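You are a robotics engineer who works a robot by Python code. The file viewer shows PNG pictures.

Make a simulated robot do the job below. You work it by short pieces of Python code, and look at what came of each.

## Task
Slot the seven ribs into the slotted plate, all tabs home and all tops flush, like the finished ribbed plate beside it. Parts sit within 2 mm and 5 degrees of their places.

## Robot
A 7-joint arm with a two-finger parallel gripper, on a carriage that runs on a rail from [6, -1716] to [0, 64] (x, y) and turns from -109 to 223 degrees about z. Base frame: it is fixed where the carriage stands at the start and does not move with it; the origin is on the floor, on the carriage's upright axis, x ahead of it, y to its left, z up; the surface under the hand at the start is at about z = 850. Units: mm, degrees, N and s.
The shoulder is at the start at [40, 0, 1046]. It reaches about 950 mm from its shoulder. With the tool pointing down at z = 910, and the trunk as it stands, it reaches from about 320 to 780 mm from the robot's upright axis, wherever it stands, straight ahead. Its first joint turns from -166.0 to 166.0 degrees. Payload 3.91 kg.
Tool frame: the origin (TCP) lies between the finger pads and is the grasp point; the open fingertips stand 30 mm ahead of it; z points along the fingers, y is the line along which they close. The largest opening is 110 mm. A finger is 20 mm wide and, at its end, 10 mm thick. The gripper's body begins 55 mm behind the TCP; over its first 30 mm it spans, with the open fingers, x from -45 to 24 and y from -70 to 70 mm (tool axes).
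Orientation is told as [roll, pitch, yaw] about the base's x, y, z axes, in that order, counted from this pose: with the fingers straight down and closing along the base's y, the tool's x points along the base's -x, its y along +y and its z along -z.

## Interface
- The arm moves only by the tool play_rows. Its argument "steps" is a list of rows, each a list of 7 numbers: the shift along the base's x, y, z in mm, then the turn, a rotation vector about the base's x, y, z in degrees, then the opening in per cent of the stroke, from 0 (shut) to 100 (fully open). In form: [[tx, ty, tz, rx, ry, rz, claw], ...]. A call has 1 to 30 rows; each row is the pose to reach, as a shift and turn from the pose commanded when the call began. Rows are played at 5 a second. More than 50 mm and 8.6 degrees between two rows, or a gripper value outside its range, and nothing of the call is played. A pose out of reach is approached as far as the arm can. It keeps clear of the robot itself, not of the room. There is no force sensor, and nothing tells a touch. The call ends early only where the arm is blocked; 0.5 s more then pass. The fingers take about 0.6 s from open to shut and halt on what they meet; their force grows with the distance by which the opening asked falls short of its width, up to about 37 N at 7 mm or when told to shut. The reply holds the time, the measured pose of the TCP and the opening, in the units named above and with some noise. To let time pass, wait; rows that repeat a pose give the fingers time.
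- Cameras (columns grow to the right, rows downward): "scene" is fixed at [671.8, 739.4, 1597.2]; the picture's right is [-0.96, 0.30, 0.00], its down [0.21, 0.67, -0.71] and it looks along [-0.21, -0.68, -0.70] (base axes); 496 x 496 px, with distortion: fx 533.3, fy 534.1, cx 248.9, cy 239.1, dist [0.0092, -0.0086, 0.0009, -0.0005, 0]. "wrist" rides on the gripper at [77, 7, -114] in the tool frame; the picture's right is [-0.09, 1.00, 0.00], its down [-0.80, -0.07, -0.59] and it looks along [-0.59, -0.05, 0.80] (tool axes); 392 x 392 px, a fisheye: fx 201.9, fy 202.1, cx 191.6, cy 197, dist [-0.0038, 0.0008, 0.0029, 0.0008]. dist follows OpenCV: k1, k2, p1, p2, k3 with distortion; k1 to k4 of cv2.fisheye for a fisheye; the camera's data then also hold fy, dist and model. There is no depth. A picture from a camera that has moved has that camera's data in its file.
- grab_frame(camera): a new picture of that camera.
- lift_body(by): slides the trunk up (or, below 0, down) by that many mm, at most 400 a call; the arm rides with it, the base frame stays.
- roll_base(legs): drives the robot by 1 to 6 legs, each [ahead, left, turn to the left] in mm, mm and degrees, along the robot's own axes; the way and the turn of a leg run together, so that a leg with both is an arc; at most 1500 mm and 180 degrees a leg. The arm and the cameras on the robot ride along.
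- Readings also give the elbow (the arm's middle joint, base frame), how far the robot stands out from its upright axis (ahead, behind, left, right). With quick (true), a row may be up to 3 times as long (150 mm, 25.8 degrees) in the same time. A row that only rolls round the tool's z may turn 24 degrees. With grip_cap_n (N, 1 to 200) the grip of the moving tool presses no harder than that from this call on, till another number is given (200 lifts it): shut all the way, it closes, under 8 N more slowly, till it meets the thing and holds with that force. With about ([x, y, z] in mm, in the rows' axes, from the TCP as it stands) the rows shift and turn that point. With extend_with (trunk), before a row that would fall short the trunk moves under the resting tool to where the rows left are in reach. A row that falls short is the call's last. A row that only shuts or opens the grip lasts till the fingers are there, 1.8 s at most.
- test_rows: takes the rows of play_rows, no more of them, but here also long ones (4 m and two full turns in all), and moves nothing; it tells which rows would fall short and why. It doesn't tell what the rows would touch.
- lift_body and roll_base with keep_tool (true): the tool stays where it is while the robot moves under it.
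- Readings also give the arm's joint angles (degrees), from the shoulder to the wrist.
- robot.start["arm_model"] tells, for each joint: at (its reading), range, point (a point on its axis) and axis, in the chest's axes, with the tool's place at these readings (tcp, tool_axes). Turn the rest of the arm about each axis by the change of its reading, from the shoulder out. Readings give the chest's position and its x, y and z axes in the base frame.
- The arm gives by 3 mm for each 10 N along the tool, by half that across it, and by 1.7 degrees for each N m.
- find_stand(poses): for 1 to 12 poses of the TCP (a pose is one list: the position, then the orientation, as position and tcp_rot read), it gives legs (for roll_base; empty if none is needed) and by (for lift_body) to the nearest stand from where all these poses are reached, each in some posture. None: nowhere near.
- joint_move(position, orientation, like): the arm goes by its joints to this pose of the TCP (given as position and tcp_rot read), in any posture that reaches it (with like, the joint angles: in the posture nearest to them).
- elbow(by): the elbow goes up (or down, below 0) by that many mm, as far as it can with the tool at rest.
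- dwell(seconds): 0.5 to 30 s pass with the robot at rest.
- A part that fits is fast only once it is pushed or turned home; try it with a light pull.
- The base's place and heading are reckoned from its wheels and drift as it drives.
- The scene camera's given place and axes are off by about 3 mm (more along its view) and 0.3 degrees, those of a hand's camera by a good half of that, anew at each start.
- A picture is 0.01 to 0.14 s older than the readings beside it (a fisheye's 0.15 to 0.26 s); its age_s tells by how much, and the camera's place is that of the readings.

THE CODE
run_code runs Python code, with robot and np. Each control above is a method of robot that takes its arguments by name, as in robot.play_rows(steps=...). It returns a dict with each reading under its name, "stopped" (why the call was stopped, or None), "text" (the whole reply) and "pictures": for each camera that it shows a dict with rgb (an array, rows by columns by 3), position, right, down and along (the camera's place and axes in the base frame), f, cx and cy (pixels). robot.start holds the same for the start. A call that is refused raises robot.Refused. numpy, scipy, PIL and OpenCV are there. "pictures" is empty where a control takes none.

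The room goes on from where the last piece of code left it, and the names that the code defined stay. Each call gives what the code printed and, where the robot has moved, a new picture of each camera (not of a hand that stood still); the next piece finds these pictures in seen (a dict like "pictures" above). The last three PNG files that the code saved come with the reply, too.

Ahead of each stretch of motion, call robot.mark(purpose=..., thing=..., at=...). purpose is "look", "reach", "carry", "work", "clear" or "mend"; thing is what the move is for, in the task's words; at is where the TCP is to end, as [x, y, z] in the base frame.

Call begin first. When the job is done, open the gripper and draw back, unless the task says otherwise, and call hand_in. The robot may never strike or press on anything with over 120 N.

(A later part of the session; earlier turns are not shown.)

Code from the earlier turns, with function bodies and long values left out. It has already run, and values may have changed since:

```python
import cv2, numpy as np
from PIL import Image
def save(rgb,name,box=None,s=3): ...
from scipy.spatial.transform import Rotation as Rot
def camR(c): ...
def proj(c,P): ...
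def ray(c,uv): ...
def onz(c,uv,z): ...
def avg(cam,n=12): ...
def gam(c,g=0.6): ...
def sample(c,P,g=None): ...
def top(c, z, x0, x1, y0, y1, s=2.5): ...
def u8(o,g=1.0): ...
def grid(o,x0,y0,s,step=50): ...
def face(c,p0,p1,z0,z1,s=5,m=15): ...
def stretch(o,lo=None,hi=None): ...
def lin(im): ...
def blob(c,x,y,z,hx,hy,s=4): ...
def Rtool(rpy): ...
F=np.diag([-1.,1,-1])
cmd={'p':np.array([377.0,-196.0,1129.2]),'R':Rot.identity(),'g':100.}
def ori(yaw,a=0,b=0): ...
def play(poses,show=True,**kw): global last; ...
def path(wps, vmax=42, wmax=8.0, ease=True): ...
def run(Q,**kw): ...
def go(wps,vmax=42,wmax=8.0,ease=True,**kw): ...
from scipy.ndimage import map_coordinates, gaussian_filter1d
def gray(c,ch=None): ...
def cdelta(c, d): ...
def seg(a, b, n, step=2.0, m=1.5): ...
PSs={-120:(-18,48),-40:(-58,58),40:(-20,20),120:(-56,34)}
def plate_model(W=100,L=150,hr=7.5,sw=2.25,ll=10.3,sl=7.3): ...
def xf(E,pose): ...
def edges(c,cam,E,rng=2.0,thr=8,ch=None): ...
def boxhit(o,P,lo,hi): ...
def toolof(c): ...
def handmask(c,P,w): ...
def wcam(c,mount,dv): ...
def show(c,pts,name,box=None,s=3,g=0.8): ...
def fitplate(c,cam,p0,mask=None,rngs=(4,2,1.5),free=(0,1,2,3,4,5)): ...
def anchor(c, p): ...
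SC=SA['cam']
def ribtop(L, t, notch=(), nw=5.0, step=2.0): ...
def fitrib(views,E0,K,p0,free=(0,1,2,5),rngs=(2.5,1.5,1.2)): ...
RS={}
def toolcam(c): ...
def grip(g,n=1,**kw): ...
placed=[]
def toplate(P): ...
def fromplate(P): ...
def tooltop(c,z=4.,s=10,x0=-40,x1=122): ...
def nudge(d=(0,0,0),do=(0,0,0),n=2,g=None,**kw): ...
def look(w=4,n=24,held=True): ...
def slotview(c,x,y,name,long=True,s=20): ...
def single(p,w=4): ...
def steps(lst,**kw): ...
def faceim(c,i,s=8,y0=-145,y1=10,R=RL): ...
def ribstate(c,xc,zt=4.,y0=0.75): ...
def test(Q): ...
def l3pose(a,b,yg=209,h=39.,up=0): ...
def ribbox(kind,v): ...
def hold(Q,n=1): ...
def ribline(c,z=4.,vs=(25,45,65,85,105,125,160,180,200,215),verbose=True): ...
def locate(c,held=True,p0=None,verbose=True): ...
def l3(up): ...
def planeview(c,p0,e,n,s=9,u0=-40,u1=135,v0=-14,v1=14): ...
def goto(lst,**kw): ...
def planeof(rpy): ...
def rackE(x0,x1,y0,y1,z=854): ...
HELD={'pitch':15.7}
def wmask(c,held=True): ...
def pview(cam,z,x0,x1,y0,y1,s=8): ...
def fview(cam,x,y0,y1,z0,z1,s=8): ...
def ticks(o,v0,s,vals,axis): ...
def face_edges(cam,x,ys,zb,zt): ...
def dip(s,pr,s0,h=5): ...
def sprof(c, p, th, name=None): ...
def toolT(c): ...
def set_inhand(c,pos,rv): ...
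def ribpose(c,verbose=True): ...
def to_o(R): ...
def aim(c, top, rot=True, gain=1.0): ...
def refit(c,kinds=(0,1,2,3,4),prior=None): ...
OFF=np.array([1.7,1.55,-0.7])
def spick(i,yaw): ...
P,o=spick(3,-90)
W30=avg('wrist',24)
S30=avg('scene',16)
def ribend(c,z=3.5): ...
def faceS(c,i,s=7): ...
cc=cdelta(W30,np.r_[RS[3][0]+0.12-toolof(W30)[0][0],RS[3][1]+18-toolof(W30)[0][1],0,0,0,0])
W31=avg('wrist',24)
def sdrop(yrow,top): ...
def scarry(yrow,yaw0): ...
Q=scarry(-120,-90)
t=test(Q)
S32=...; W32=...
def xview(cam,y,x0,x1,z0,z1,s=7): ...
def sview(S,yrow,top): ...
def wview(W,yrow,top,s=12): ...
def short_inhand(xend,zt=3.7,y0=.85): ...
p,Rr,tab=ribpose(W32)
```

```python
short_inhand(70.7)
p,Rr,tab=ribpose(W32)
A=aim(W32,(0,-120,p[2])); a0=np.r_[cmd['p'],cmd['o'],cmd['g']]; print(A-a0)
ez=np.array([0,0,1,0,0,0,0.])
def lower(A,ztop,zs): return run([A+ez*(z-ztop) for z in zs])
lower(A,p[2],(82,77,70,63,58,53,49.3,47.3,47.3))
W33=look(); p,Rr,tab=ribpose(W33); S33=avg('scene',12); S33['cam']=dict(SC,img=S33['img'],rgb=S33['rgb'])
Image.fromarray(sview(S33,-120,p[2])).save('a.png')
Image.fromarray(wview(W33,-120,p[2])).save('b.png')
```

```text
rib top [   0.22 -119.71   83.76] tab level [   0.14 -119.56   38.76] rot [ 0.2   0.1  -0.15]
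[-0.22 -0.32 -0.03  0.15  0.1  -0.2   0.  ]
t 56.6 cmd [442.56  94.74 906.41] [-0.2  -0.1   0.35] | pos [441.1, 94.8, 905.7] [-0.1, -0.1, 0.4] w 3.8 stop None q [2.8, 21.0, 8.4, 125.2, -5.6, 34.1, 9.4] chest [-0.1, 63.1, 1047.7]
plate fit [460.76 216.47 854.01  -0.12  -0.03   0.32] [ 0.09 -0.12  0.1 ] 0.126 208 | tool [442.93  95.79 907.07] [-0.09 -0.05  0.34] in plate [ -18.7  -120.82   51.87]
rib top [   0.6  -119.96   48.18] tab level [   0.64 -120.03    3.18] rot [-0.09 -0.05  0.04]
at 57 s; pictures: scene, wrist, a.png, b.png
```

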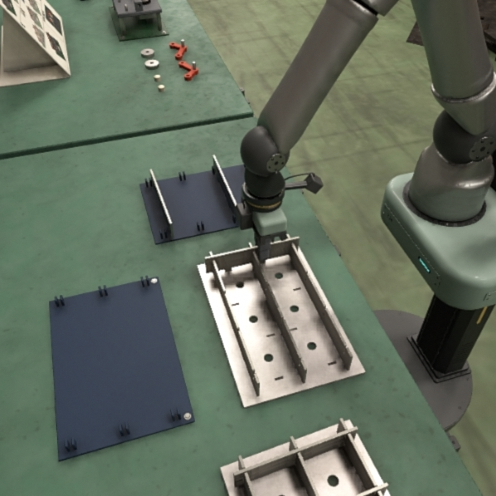

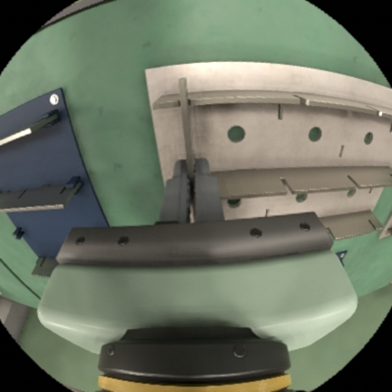

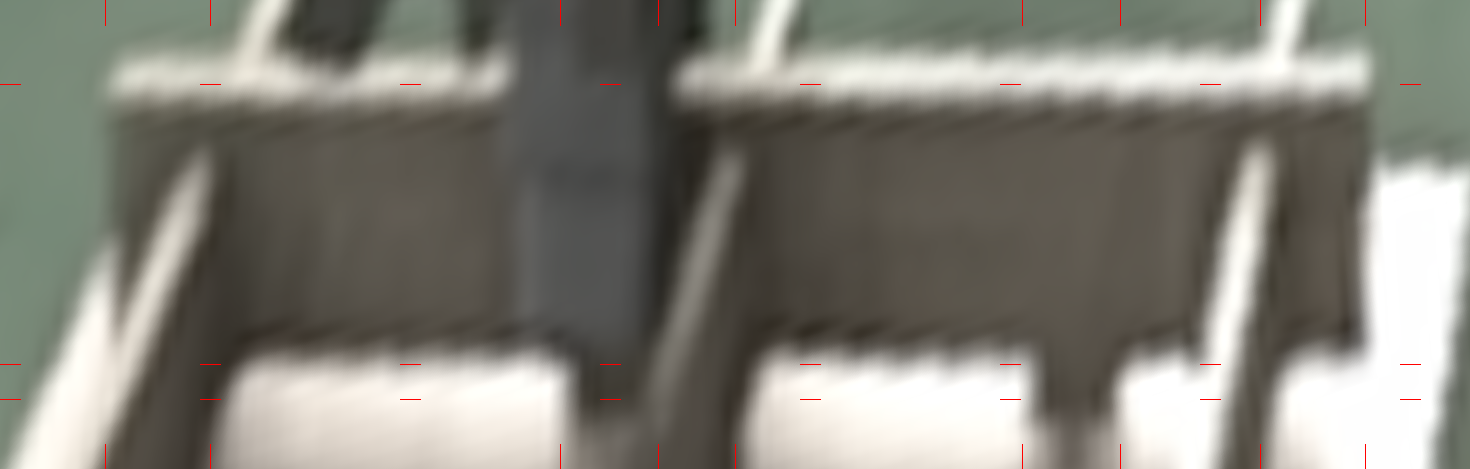

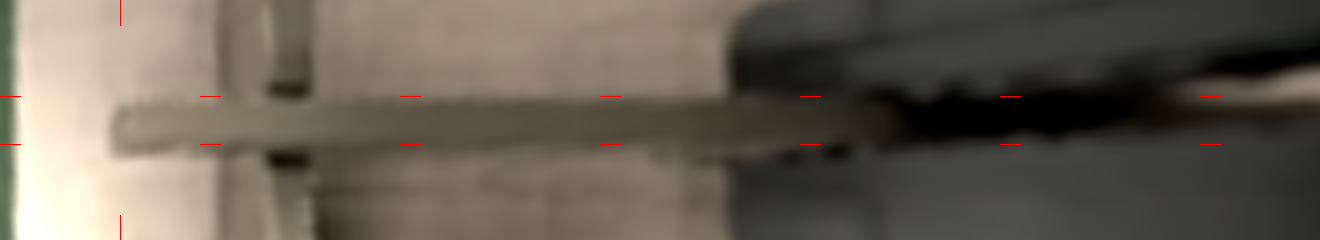

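```python
steps([(-.15,0,-2),(-.15,0,-3.6),(-.15,0,-5.2),(-.15,0,-6.8),(-.15,0,-6.8)])
W34=look(); p,Rr,tab=ribpose(W34)
if tab[2]<-1.8:
    robot.mark(purpose="work",thing="first short rib",at=[float(v) for v in sdrop(-120,40)])
    steps([(0,0,-2.5),(0,0,-5.5),(0,0,-5.5)])
    W35=look(); p,Rr,tab=ribpose(W35)
S35=avg('scene',12); S35['cam']=dict(SC,img=S35['img'],rgb=S35['rgb'])
Image.fromarray(sview(S35,-120,40)).save('a.png')
```

```text
t 57.7 cmd [442.41  94.74 899.61] [-0.2  -0.1   0.35] | pos [442.1, 95.3, 899.9] [-0.1, 0.0, 0.4] w 3.8 stop None q [2.6, 21.8, 8.2, 125.4, -5.8, 33.2, 9.5] chest [-0.1, 63.1, 1047.7]
plate fit [460.82 215.97 854.66  -0.07   0.05   0.32] [ 0.09 -0.11  0.14] 0.124 198 | tool [442.65  95.83 899.9 ] [-0.12 -0.05  0.37] in plate [ -18.98 -120.78   44.7 ]
rib top [   0.32 -119.91   41.02] tab level [   0.36 -120.01   -3.98] rot [-0.12 -0.05  0.07]
t 58.4 cmd [442.41  94.74 894.11] [-0.2  -0.1   0.35] | pos [442.2, 95.3, 899.7] [-0.2, 0.0, 0.4] w 3.8 stop None q [2.6, 22.0, 8.2, 125.1, -5.8, 33.4, 9.5] chest [-1.0, 63.3, 1046.4]
plate fit [460.98 216.15 855.99  -0.09   0.06   0.37] [ 0.09 -0.13  0.11] 0.128 204 | tool [442.71  95.82 898.89] [-0.14  0.11  0.35] in plate [ -18.92 -120.79   43.69]
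rib top [   0.37 -119.93   39.95] tab level [   0.28 -120.03   -5.05] rot [-0.14  0.11  0.05]
at 58 s; pictures: scene, wrist, a.png
```

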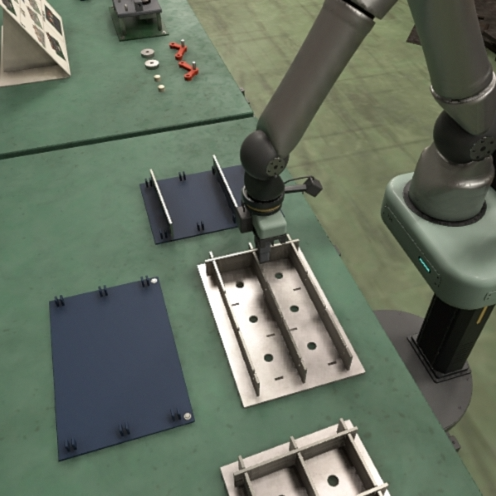

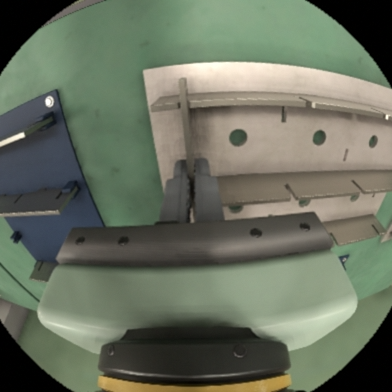

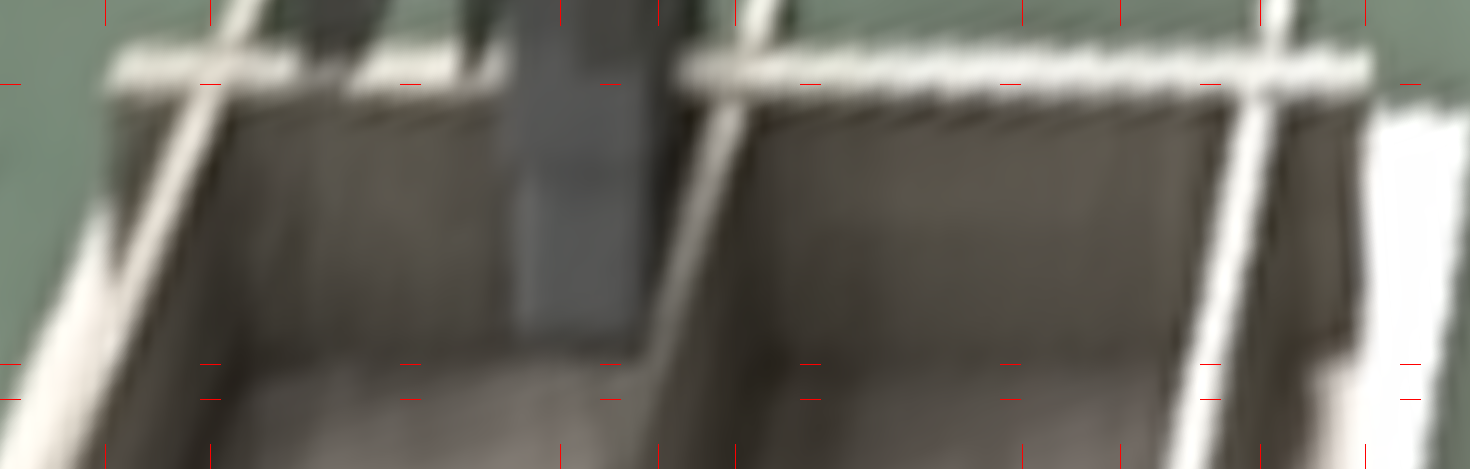

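```python
def release(name,yrow):
    placed.append(ribbox('S',yrow))
    robot.mark(purpose="clear",thing=name,at=[float(cmd['p'][0]),float(cmd['p'][1]),945.])
    dz=898.6-cmd['p'][2]; steps([(0,0,dz),(0,0,dz,0,0,0,26)])
def fetch(i,yaw,name,dx=-0.85):
    P,o=spick(i,yaw); P=P+[dx,0,0]; p=cmd['p'].copy(); o0=tuple(cmd['o']); sg=np.sign(yaw)
    u=(P-p)*[1,1,0]; u/=np.linalg.norm(u); mid=(p+P)/2; mid[2]=955
    Q=path([(p+[0,0,28],o0,26),(p+u*10+[0,0,47],(o0[0]+3*sg,0,0),26),(mid,((o0[0]+o[0])/2,0,0),26),(P-u*10+[0,0,44],(o[0]-3*sg,0,0),26),(P+[0,0,27],o,26),(P,o,26)])
    Q=np.vstack([Q[:-1],Q[-1]+[0,0,1.5,0,0,0,0],Q[-1],Q[-1]]); t=test(Q); print(len(Q),t)
    assert 'every' in t
    robot.mark(purpose="reach",thing=name,at=[float(v) for v in P]); run(Q)
    c=avg('wrist',24); c['w']=29
    k=ribline(c,z=3.7,vs=(90,105,125,145,160,180,200,215))
    Image.fromarray(stretch(tooltop(c,z=3.7,s=9))).save('a.png'); return c,k
release("first short rib",-120)
W40,k=fetch(1,-90,"second short rib")
```

```text
t 59.1 cmd [442.41  94.74 898.6 ] [-0.2  -0.1   0.35] | pos [442.3, 95.4, 897.3] [-0.1, 0.1, 0.4] w 28.9 stop None q [2.6, 22.0, 8.2, 125.2, -5.8, 33.3, 9.5] chest [-0.5, 63.3, 1046.0]
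17 every row is in reach
t 62.6 cmd [380.17 -97.59 903.2 ] [  0.     0.   -89.71] | pos [380.5, -97.1, 903.3] [-0.1, 0.2, -89.7] w 28.9 stop None q [14.0, 18.9, -12.8, 129.9, 7.9, 32.1, 56.7] chest [-0.1, 63.6, 1048.0]
[[ 64.98  55.95  43.5   30.38  19.85   4.54 -12.71 -27.5 ]
 [ -1.23  -1.28  -1.08  -1.31  -1.38  -1.32  -1.77  -1.5 ]
 [  2.79   2.67   2.6    2.47   2.62   2.51   2.7    2.77]]
rib centre y at TCP 0.59 slope deg 0.27
at 63 s; pictures: scene, wrist, a.png
```

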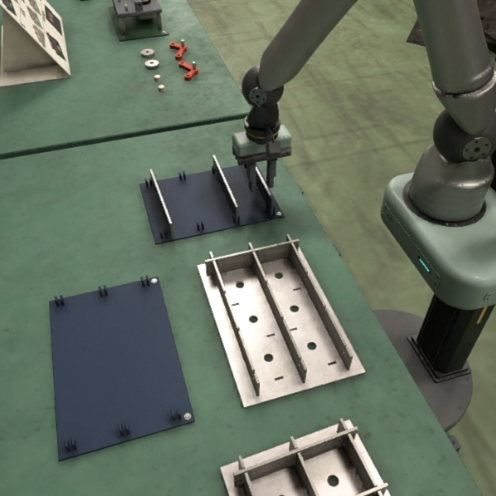

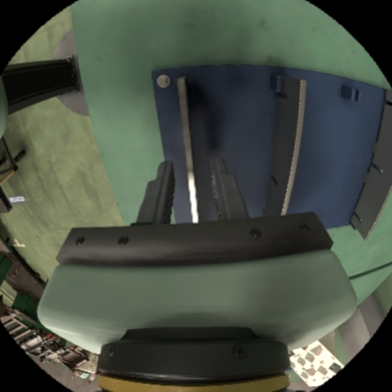

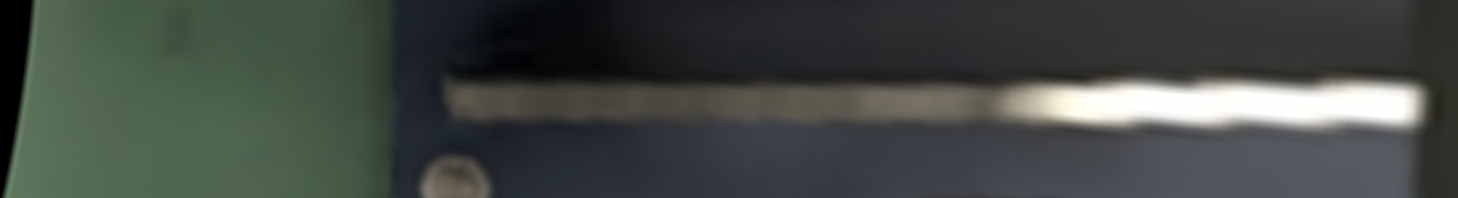

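```python
def ribend(c,z=3.7):
    o=planeview(c,(0,0,z),(1,0,0),(0,1,0),s=10,u0=66,u1=76.5,v0=0,v1=2.2).mean((0,2)); u=np.arange(76.5,66,-.1)[:len(o)]; g=np.gradient(gaussian_filter1d(o,3)); return u[np.argmax(abs(g))]
print('reference',ribend(W31),ribend(W32),ribend(W33),ribend(W35))
def scene():
    S=avg('scene',12); S['cam']=dict(SC,img=S['img'],rgb=S['rgb']); return S
def take(yrow,yaw,name,d=(0,0,0,0)):
    steps([tuple(d)+(0,0,-26)])
    c=avg('wrist',24); c['w']=4; ribline(c,z=3.7,vs=(90,105,125,145),verbose=False); print('end in rack',ribend(c))
    Q=scarry(yrow,yaw); t=test(Q); assert 'every' in t,t
    robot.mark(purpose="carry",thing=name,at=[float(v) for v in sdrop(yrow,40)]); run(Q)
    W=look(n=32); S=scene(); e=ribend(W); print('end',e)
    short_inhand(76.8-(76.8-e)*1.28); p,Rr,tab=ribpose(W)
    Image.fromarray(sview(S,yrow,p[2])).save('a.png'); Image.fromarray(np.vstack([wview(W,yrow,p[2])[:,:1200]]+[stretch(tooltop(x,z=3.7,s=12,x0=0,x1=100)) for x in (c,W)])).save('b.png')
    show(W,[(W['pts'],(255,0,0))],'c.png',(20,0,392,240),4,1)
    return c,W,S
W41,W42,S42=take(-40,-90,"second short rib",(-0.15,0,0,0))
```

```text
reference 72.10000000000025 72.20000000000024 72.10000000000025 72.20000000000024
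t 63.2 cmd [380.02 -97.59 903.2 ] [  0.     0.   -89.71] | pos [380.6, -97.0, 903.4] [0.0, 0.2, -89.7] w 3.5 stop None q [14.0, 18.9, -12.8, 129.9, 7.9, 32.1, 56.8] chest [-0.1, 63.6, 1048.0]
rib centre y at TCP 0.9 slope deg -0.06
end in rack 72.50000000000023
t 66.8 cmd [442.36 175.06 942.9 ] [0.  0.  0.2] | pos [443.4, 175.6, 943.1] [-0.2, -0.2, 0.2] w 3.7 stop None q [-5.2, 18.4, 11.9, 121.2, -6.0, 40.8, 21.0] chest [0.1, 63.6, 1047.7]
plate fit [460.66 214.96 855.66  -0.15  -0.23   0.29] [ 0.1  -0.09  0.21] 0.141 309 | tool [443.37 176.14 942.72] [-0.1  -0.06  0.11] in plate [-17.85 -40.46  87.52]
end 72.50000000000023
rib top [  0.86 -39.68  83.84] tab level [  0.91 -39.76  38.84] rot [-0.1  -0.06 -0.19]
at 67 s; pictures: scene, wrist, a.png, b.png, c.png
```

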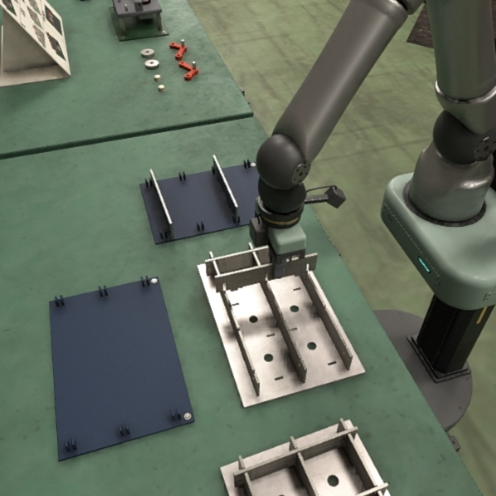

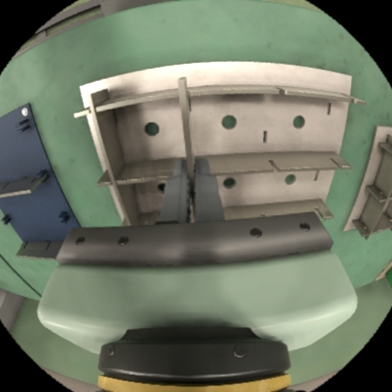

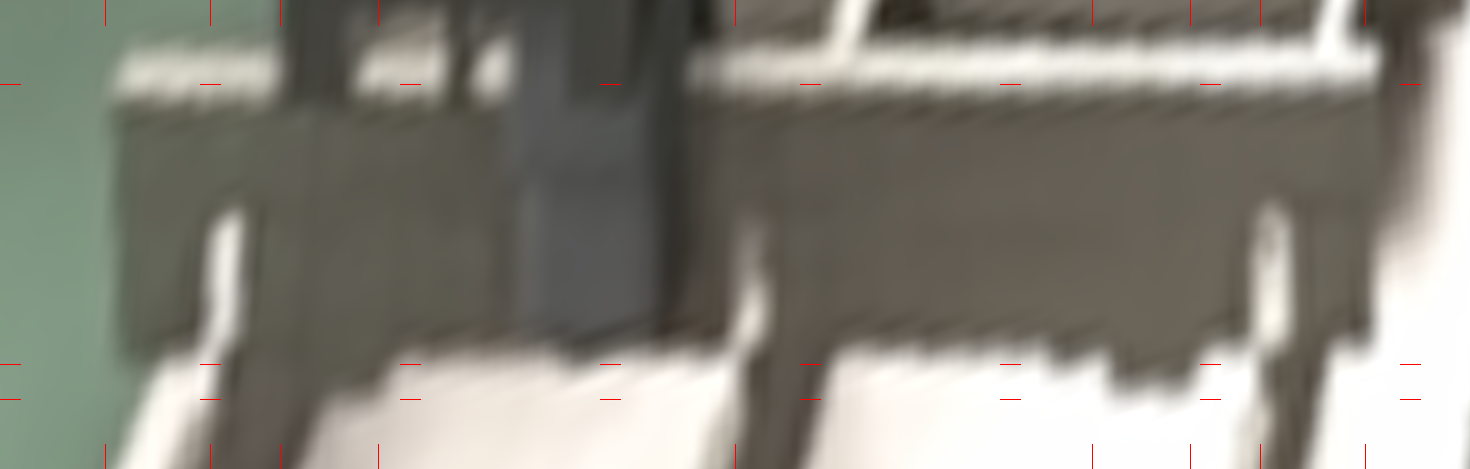

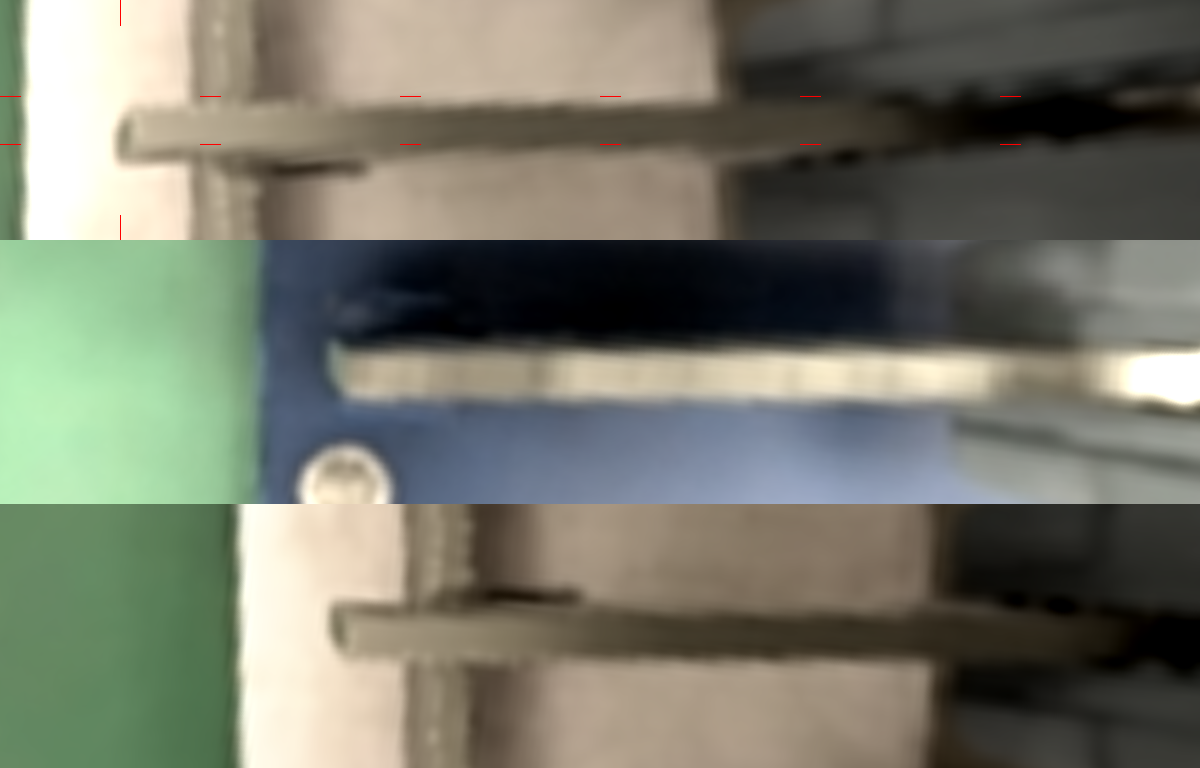

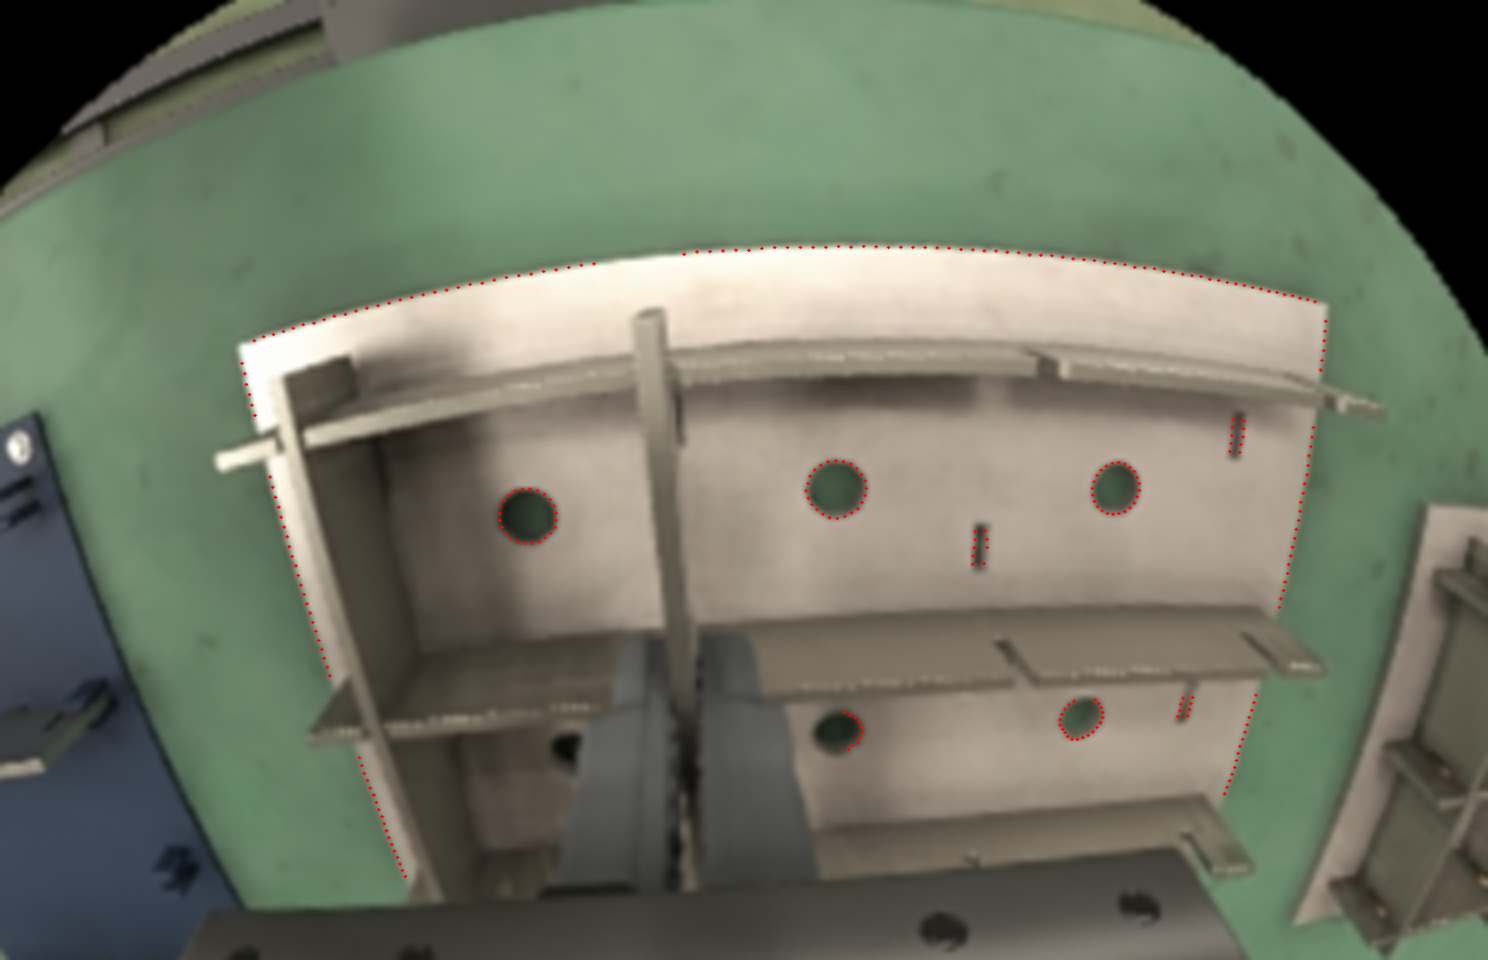

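```python
def sink(W,yrow,name,extra=np.zeros(7)):
    p,Rr,tab=ribpose(W,False); A=aim(W,(-0.1,yrow,p[2]))+extra; a0=np.r_[cmd['p'],cmd['o'],cmd['g']]; print('trim',A-a0)
    lower(A,p[2],(82,77,70,63,58,53,49,46.3,46.3))
    W=look(); p,Rr,tab=ribpose(W)
    if not(p[2]<49 and abs(tab[1]-yrow)<0.6): return W,False
    d=np.array([0,-.7*(tab[1]-yrow),0]); dz=np.array([0,0,1.]); h=p[2]-41.3
    steps([d-dz*h*k for k in (.25,.5,.75,1,1)])
    W=look(); p,Rr,tab=ribpose(W)
    if tab[2]>-1.8: return W,False
    robot.mark(purpose="work",thing=name,at=[float(v) for v in sdrop(yrow,40)])
    steps([(0,0,-2.8),(0,0,-5.8),(0,0,-5.8)])
    W=look(); p,Rr,tab=ribpose(W); return W,True
W43,ok=sink(W42,-40,"second short rib",np.array([0,0,0,0,-.2,0,0])); print(ok)
S43=scene(); Image.fromarray(sview(S43,-40,40)).save('a.png')
```

```text
trim [-0.96 -0.39  0.02  0.19 -0.26  0.1   0.  ]
t 68.6 cmd [441.4  174.67 905.38] [0.11 0.26 0.39] | pos [442.1, 174.6, 906.0] [0.0, 0.2, 0.5] w 3.7 stop None q [-5.9, 22.8, 11.1, 122.4, -7.3, 35.8, 21.7] chest [-0.0, 63.7, 1047.7]
plate fit [460.69 216.98 855.07  -0.22   0.01   0.36] [ 0.18 -0.16  0.18] 0.174 225 | tool [442.85 175.72 906.48] [0.03 0.37 0.43] in plate [-18.37 -40.88  51.28]
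rib top [  0.31 -39.98  47.46] tab level [  0.02 -39.96   2.46] rot [0.03 0.37 0.13]
t 69.7 cmd [441.4  174.64 899.22] [0.11 0.26 0.39] | pos [441.4, 174.2, 898.9] [0.0, 0.3, 0.3] w 3.7 stop None q [-6.0, 23.4, 10.9, 122.6, -7.4, 34.8, 21.8] chest [-0.0, 63.8, 1047.7]
plate fit [460.51 216.27 856.84  -0.05  -0.07   0.2 ] [ 0.12 -0.18  0.15] 0.111 220 | tool [442.56 175.76 899.21] [0.02 0.33 0.45] in plate [-18.66 -40.84  44.01]
rib top [  0.02 -39.94  40.2 ] tab level [ -0.23 -39.92  -4.8 ] rot [0.02 0.33 0.15]
t 70.4 cmd [441.4  174.64 893.42] [0.11 0.26 0.39] | pos [441.3, 174.2, 898.6] [0.0, 0.1, 0.3] w 3.7 stop None q [-6.1, 23.5, 10.8, 122.6, -7.5, 34.5, 21.9] chest [-0.6, 63.6, 1048.0]
plate fit [459.54 216.33 856.21  -0.1    0.03   0.28] [ 0.12 -0.19  0.14] 0.112 209 | tool [442.37 175.61 898.76] [0.08 0.08 0.36] in plate [-18.85 -41.    43.56]
rib top [ -0.15 -40.12  39.83] tab level [ -0.22 -40.06  -5.17] rot [0.08 0.08 0.06]
True
at 70 s; pictures: scene, wrist, a.png
```

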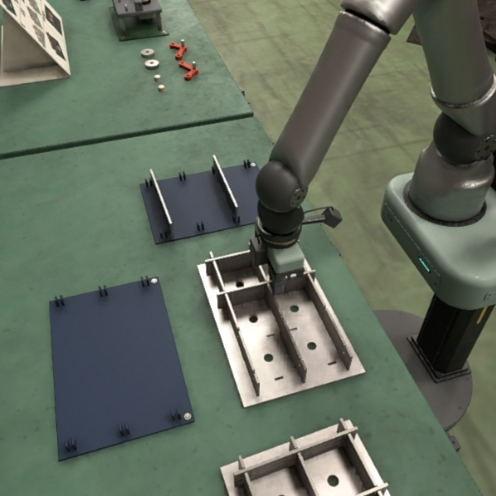

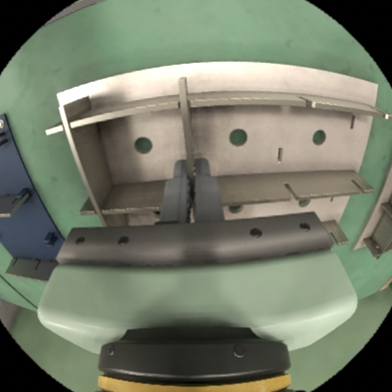

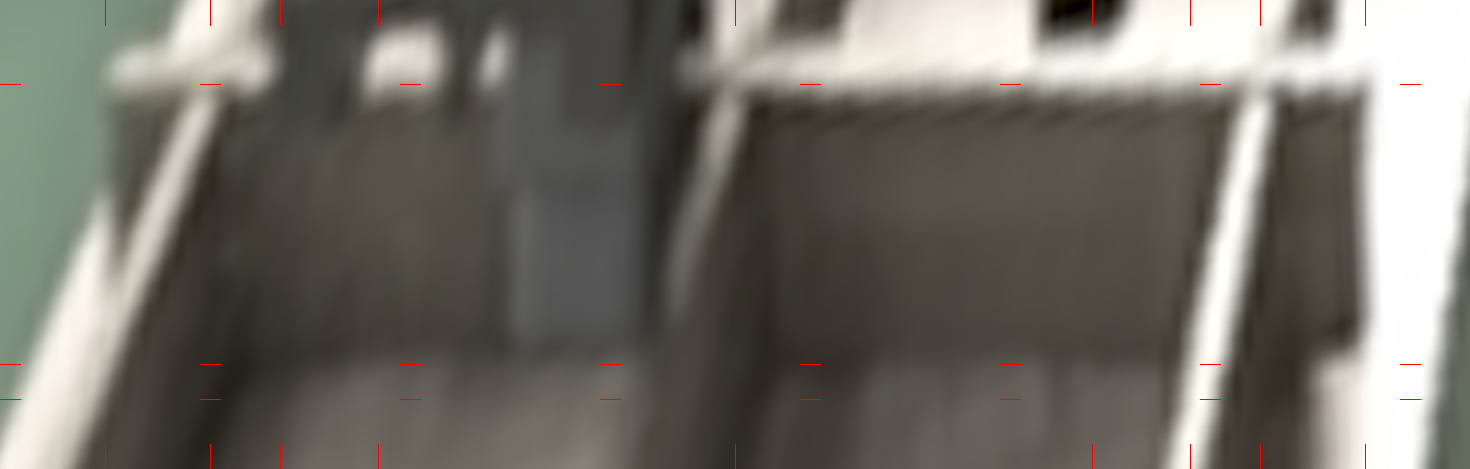

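```python
release("second short rib",-40)
W50,k=fetch(4,-90,"third short rib")
```

```text
t 71.1 cmd [441.4  174.64 898.6 ] [0.11 0.26 0.39] | pos [441.7, 173.9, 899.4] [0.1, 0.1, 0.3] w 28.5 stop None q [-6.0, 23.5, 10.8, 122.9, -7.4, 34.4, 21.8] chest [-0.2, 63.6, 1047.6]
17 every row is in reach
t 74.6 cmd [592.12 -87.01 903.2 ] [  0.     0.   -87.38] | pos [593.6, -87.3, 902.4] [-0.2, 0.3, -87.2] w 28.5 stop None q [7.4, 40.8, -11.4, 90.1, 10.0, 50.4, 64.7] chest [-0.1, 63.6, 1047.7]
[[ 64.9   55.88  43.47  30.35  19.76   4.49 -12.77 -27.54]
 [ -0.56  -0.59  -0.79  -0.94  -0.41  -0.77  -1.04  -1.11]
 [  3.24   3.24   4.14   3.09   3.07   3.19   3.14   3.09]]
rib centre y at TCP 1.16 slope deg 0.3
at 75 s; pictures: scene, wrist, a.png
```

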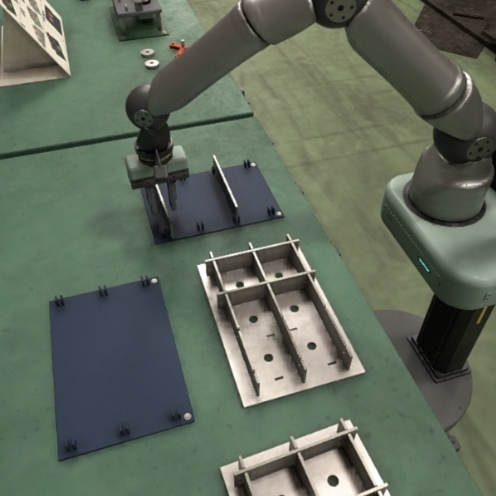

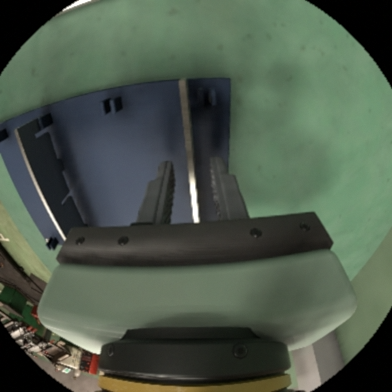

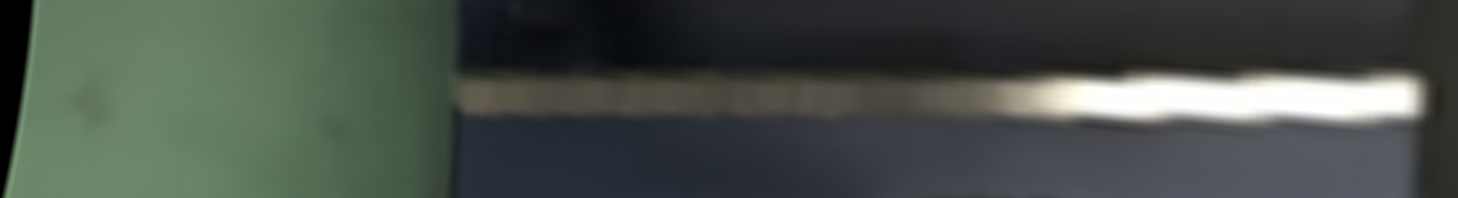

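```python
W51,W52,S52=take(40,-90,"third short rib",(0.25,0,0,0))
```

```text
t 75.2 cmd [592.37 -87.01 903.2 ] [  0.     0.   -87.38] | pos [593.6, -87.1, 902.5] [-0.1, 0.3, -87.2] w 3.4 stop None q [7.4, 40.7, -11.5, 90.1, 10.0, 50.4, 64.7] chest [-0.1, 63.6, 1047.7]
rib centre y at TCP 0.65 slope deg 0.15
end in rack 71.3000000000003
t 78.9 cmd [441.94 255.06 942.9 ] [0.  0.  0.2] | pos [442.1, 255.6, 943.9] [0.2, -0.1, 0.2] w 3.7 stop None q [-14.2, 21.7, 13.3, 116.1, -7.1, 42.8, 31.8] chest [-0.0, 63.7, 1047.9]
plate fit [461.3  215.36 857.49  -0.13  -0.16   0.32] [ 0.15 -0.02  0.2 ] 0.166 262 | tool [441.43 256.5  942.15] [ 0.21 -0.07  0.2 ] in plate [-19.36  39.91  86.95]
end 71.70000000000027
rib top [ 0.37 40.74 83.28] tab level [ 0.43 40.9  38.28] rot [ 0.21 -0.07 -0.1 ]
at 79 s; pictures: scene, wrist, a.png, b.png, c.png
```

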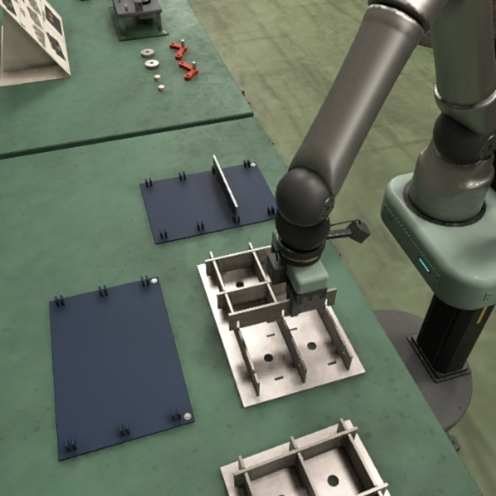

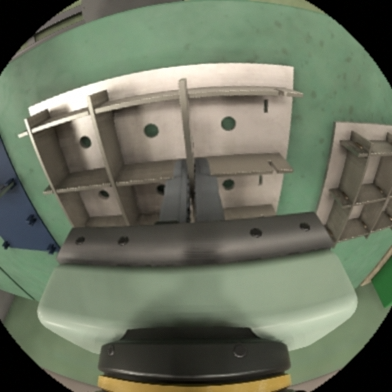

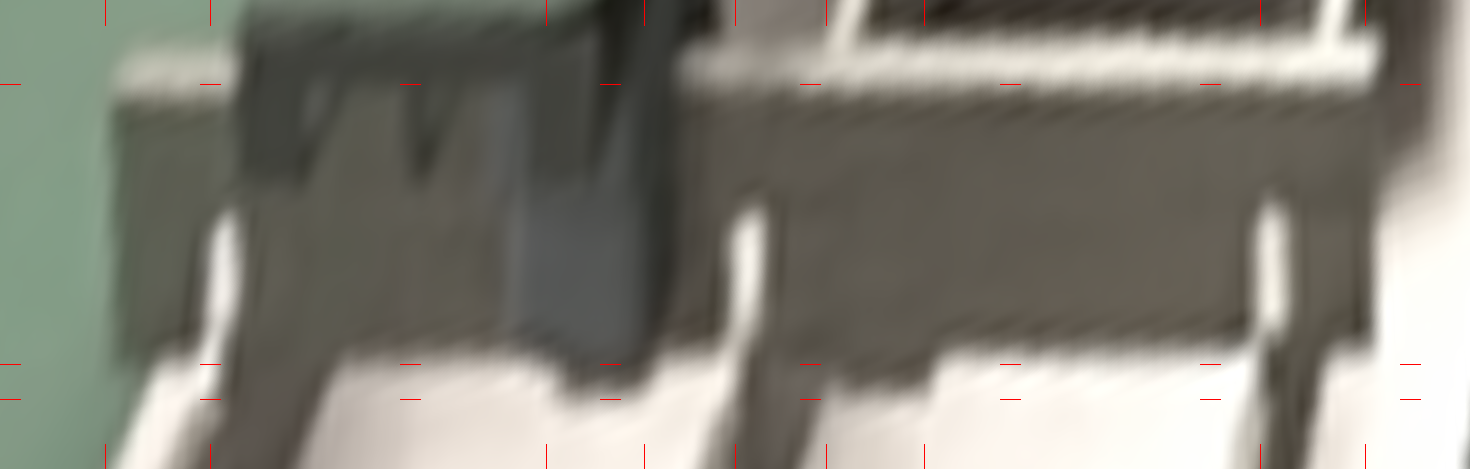

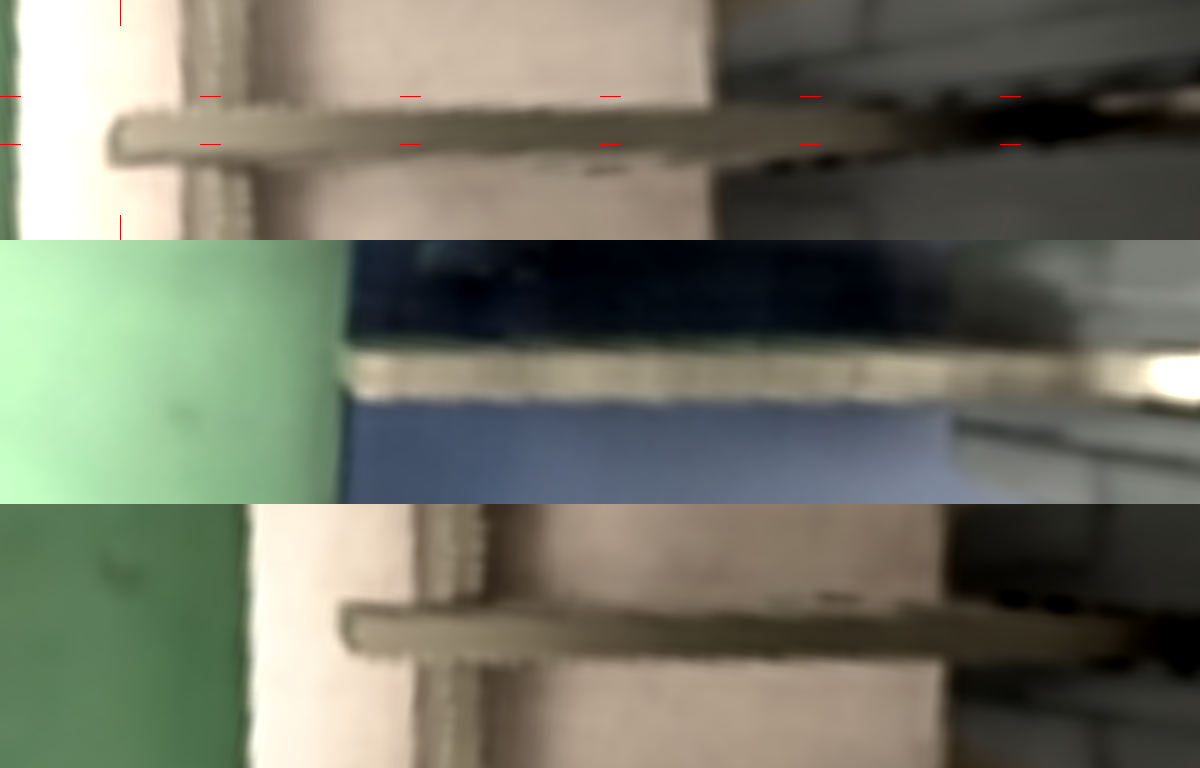

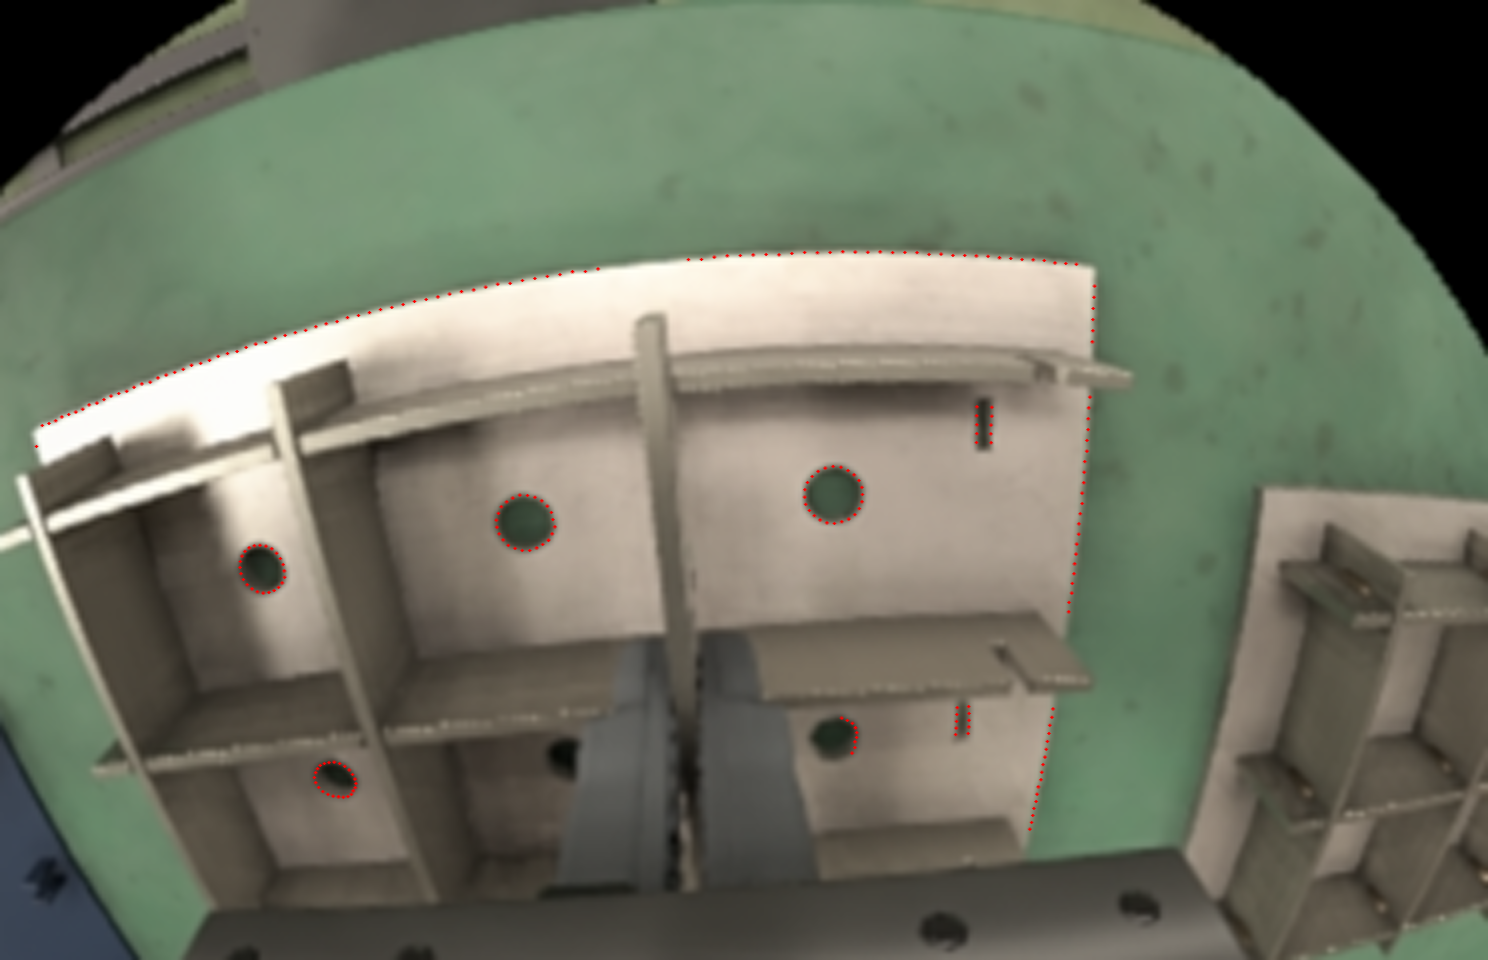

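```python
W53,ok=sink(W52,40,"third short rib"); print(ok)
S53=scene(); Image.fromarray(sview(S53,40,40)).save('a.png')
```

```text
trim [-0.46 -0.76  0.03  0.1  -0.07 -0.21  0.  ]
t 80.8 cmd [441.48 254.3  905.95] [-0.21  0.07  0.3 ] | pos [441.0, 255.6, 906.0] [-0.2, 0.1, 0.2] w 3.7 stop None q [-15.2, 25.7, 12.3, 117.3, -8.7, 38.0, 33.0] chest [-0.2, 63.8, 1047.9]
plate fit [460.6  216.15 855.34  -0.02  -0.04   0.27] [ 0.14 -0.14  0.19] 0.132 219 | tool [441.4  255.76 906.65] [-0.19  0.16  0.23] in plate [-19.4   39.16  51.45]
rib top [ 0.32 39.98 47.69] tab level [ 0.2  39.83  2.69] rot [-0.19  0.16 -0.07]
t 81.9 cmd [441.48 254.42 899.56] [-0.21  0.07  0.3 ] | pos [441.7, 255.0, 904.2] [-0.1, 0.2, 0.2] w 3.7 stop None q [-15.3, 26.1, 12.2, 117.3, -8.8, 37.7, 33.1] chest [-1.1, 64.1, 1045.7]
plate fit [461.6  215.67 855.72  -0.11  -0.15   0.23] [ 0.15 -0.15  0.2 ] 0.121 218 | tool [441.58 255.7  902.99] [-0.14  0.26  0.21] in plate [-19.22  39.11  47.79]
rib top [ 0.49 39.92 44.  ] tab level [ 0.29 39.81 -1.  ] rot [-0.14  0.26 -0.09]
False
at 82 s; pictures: scene, wrist, a.png
```

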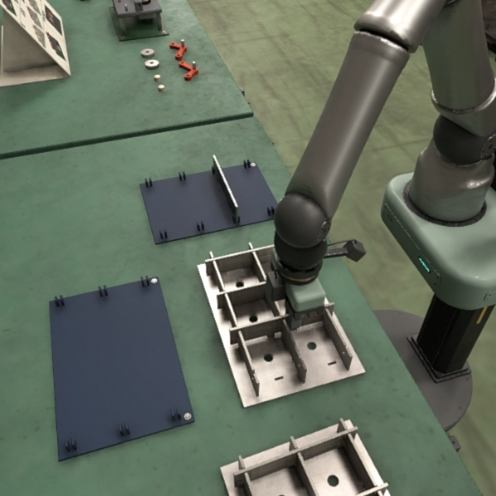

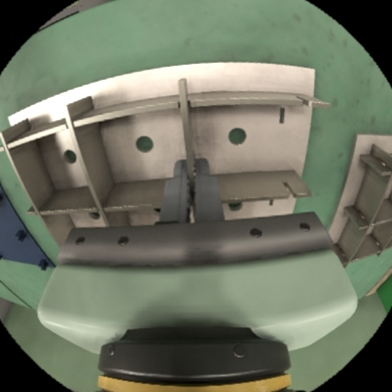

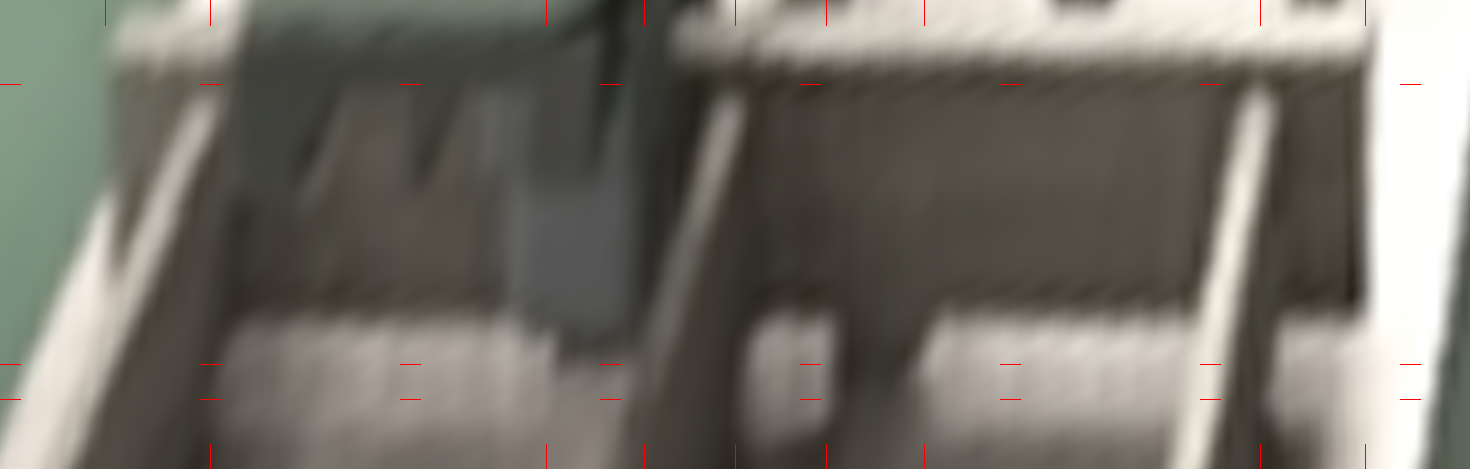

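```python
W53=look(n=48)
def sl(c,x,y,s=22):
    Y,X=np.meshgrid(np.arange(y-10,y+7,1/s),np.arange(x-40,x+20,1/s),indexing='ij')
    o=sample(c['cam'],fromplate(np.stack([X,Y,0*X],-1).reshape(-1,3)).reshape(X.shape+(3,)))
    o=stretch(o,50,200).copy(); cv2.rectangle(o,(int((40-7.3)*s),int((10-2.25)*s)),(int((40+7.3)*s),int((10+2.25)*s)),(255,0,0),1); return o
Image.fromarray(np.vstack([sl(W53,-20,40),sl(W52,-20,40),sl(W33,-18,-120)])).save('a.png')
ys=np.arange(12,-10,-1/12); xs=np.arange(100,0,-1/12)
import matplotlib; 
for nm,c in (('S3',W32),('S3',W33),('S1',W42),('S4',W52),('S4',W53)):
    o=tooltop(c,z=3.7,s=12,x0=0,x1=100); pr=o[:,(xs<70)&(xs>67)].mean((1,2)); pr2=o[:,(xs<52)&(xs>44)].mean((1,2))
    out=[]
    for q in (pr,pr2):
        g=np.gradient(q); out+=[ys[np.argmin(np.where((ys>1.5)&(ys<5.5),g,9))].round(2),ys[np.argmax(np.where((ys<0)&(ys>-3),g,-9))].round(2)]
    print(nm,out)
```

```text
plate fit [461.6  215.67 855.72  -0.11  -0.15   0.24] [ 0.14 -0.15  0.2 ] 0.121 218 | tool [441.57 255.71 902.99] [-0.14  0.26  0.21] in plate [-19.22  39.11  47.79]
Traceback (most recent call last):
  File "code59", line 9, in <module>
    import matplotlib;
    ^^^^^^^^^^^^^^^^^
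ModuleNotFoundError: No module named 'matplotlib'
at 82 s; pictures: a.png
```

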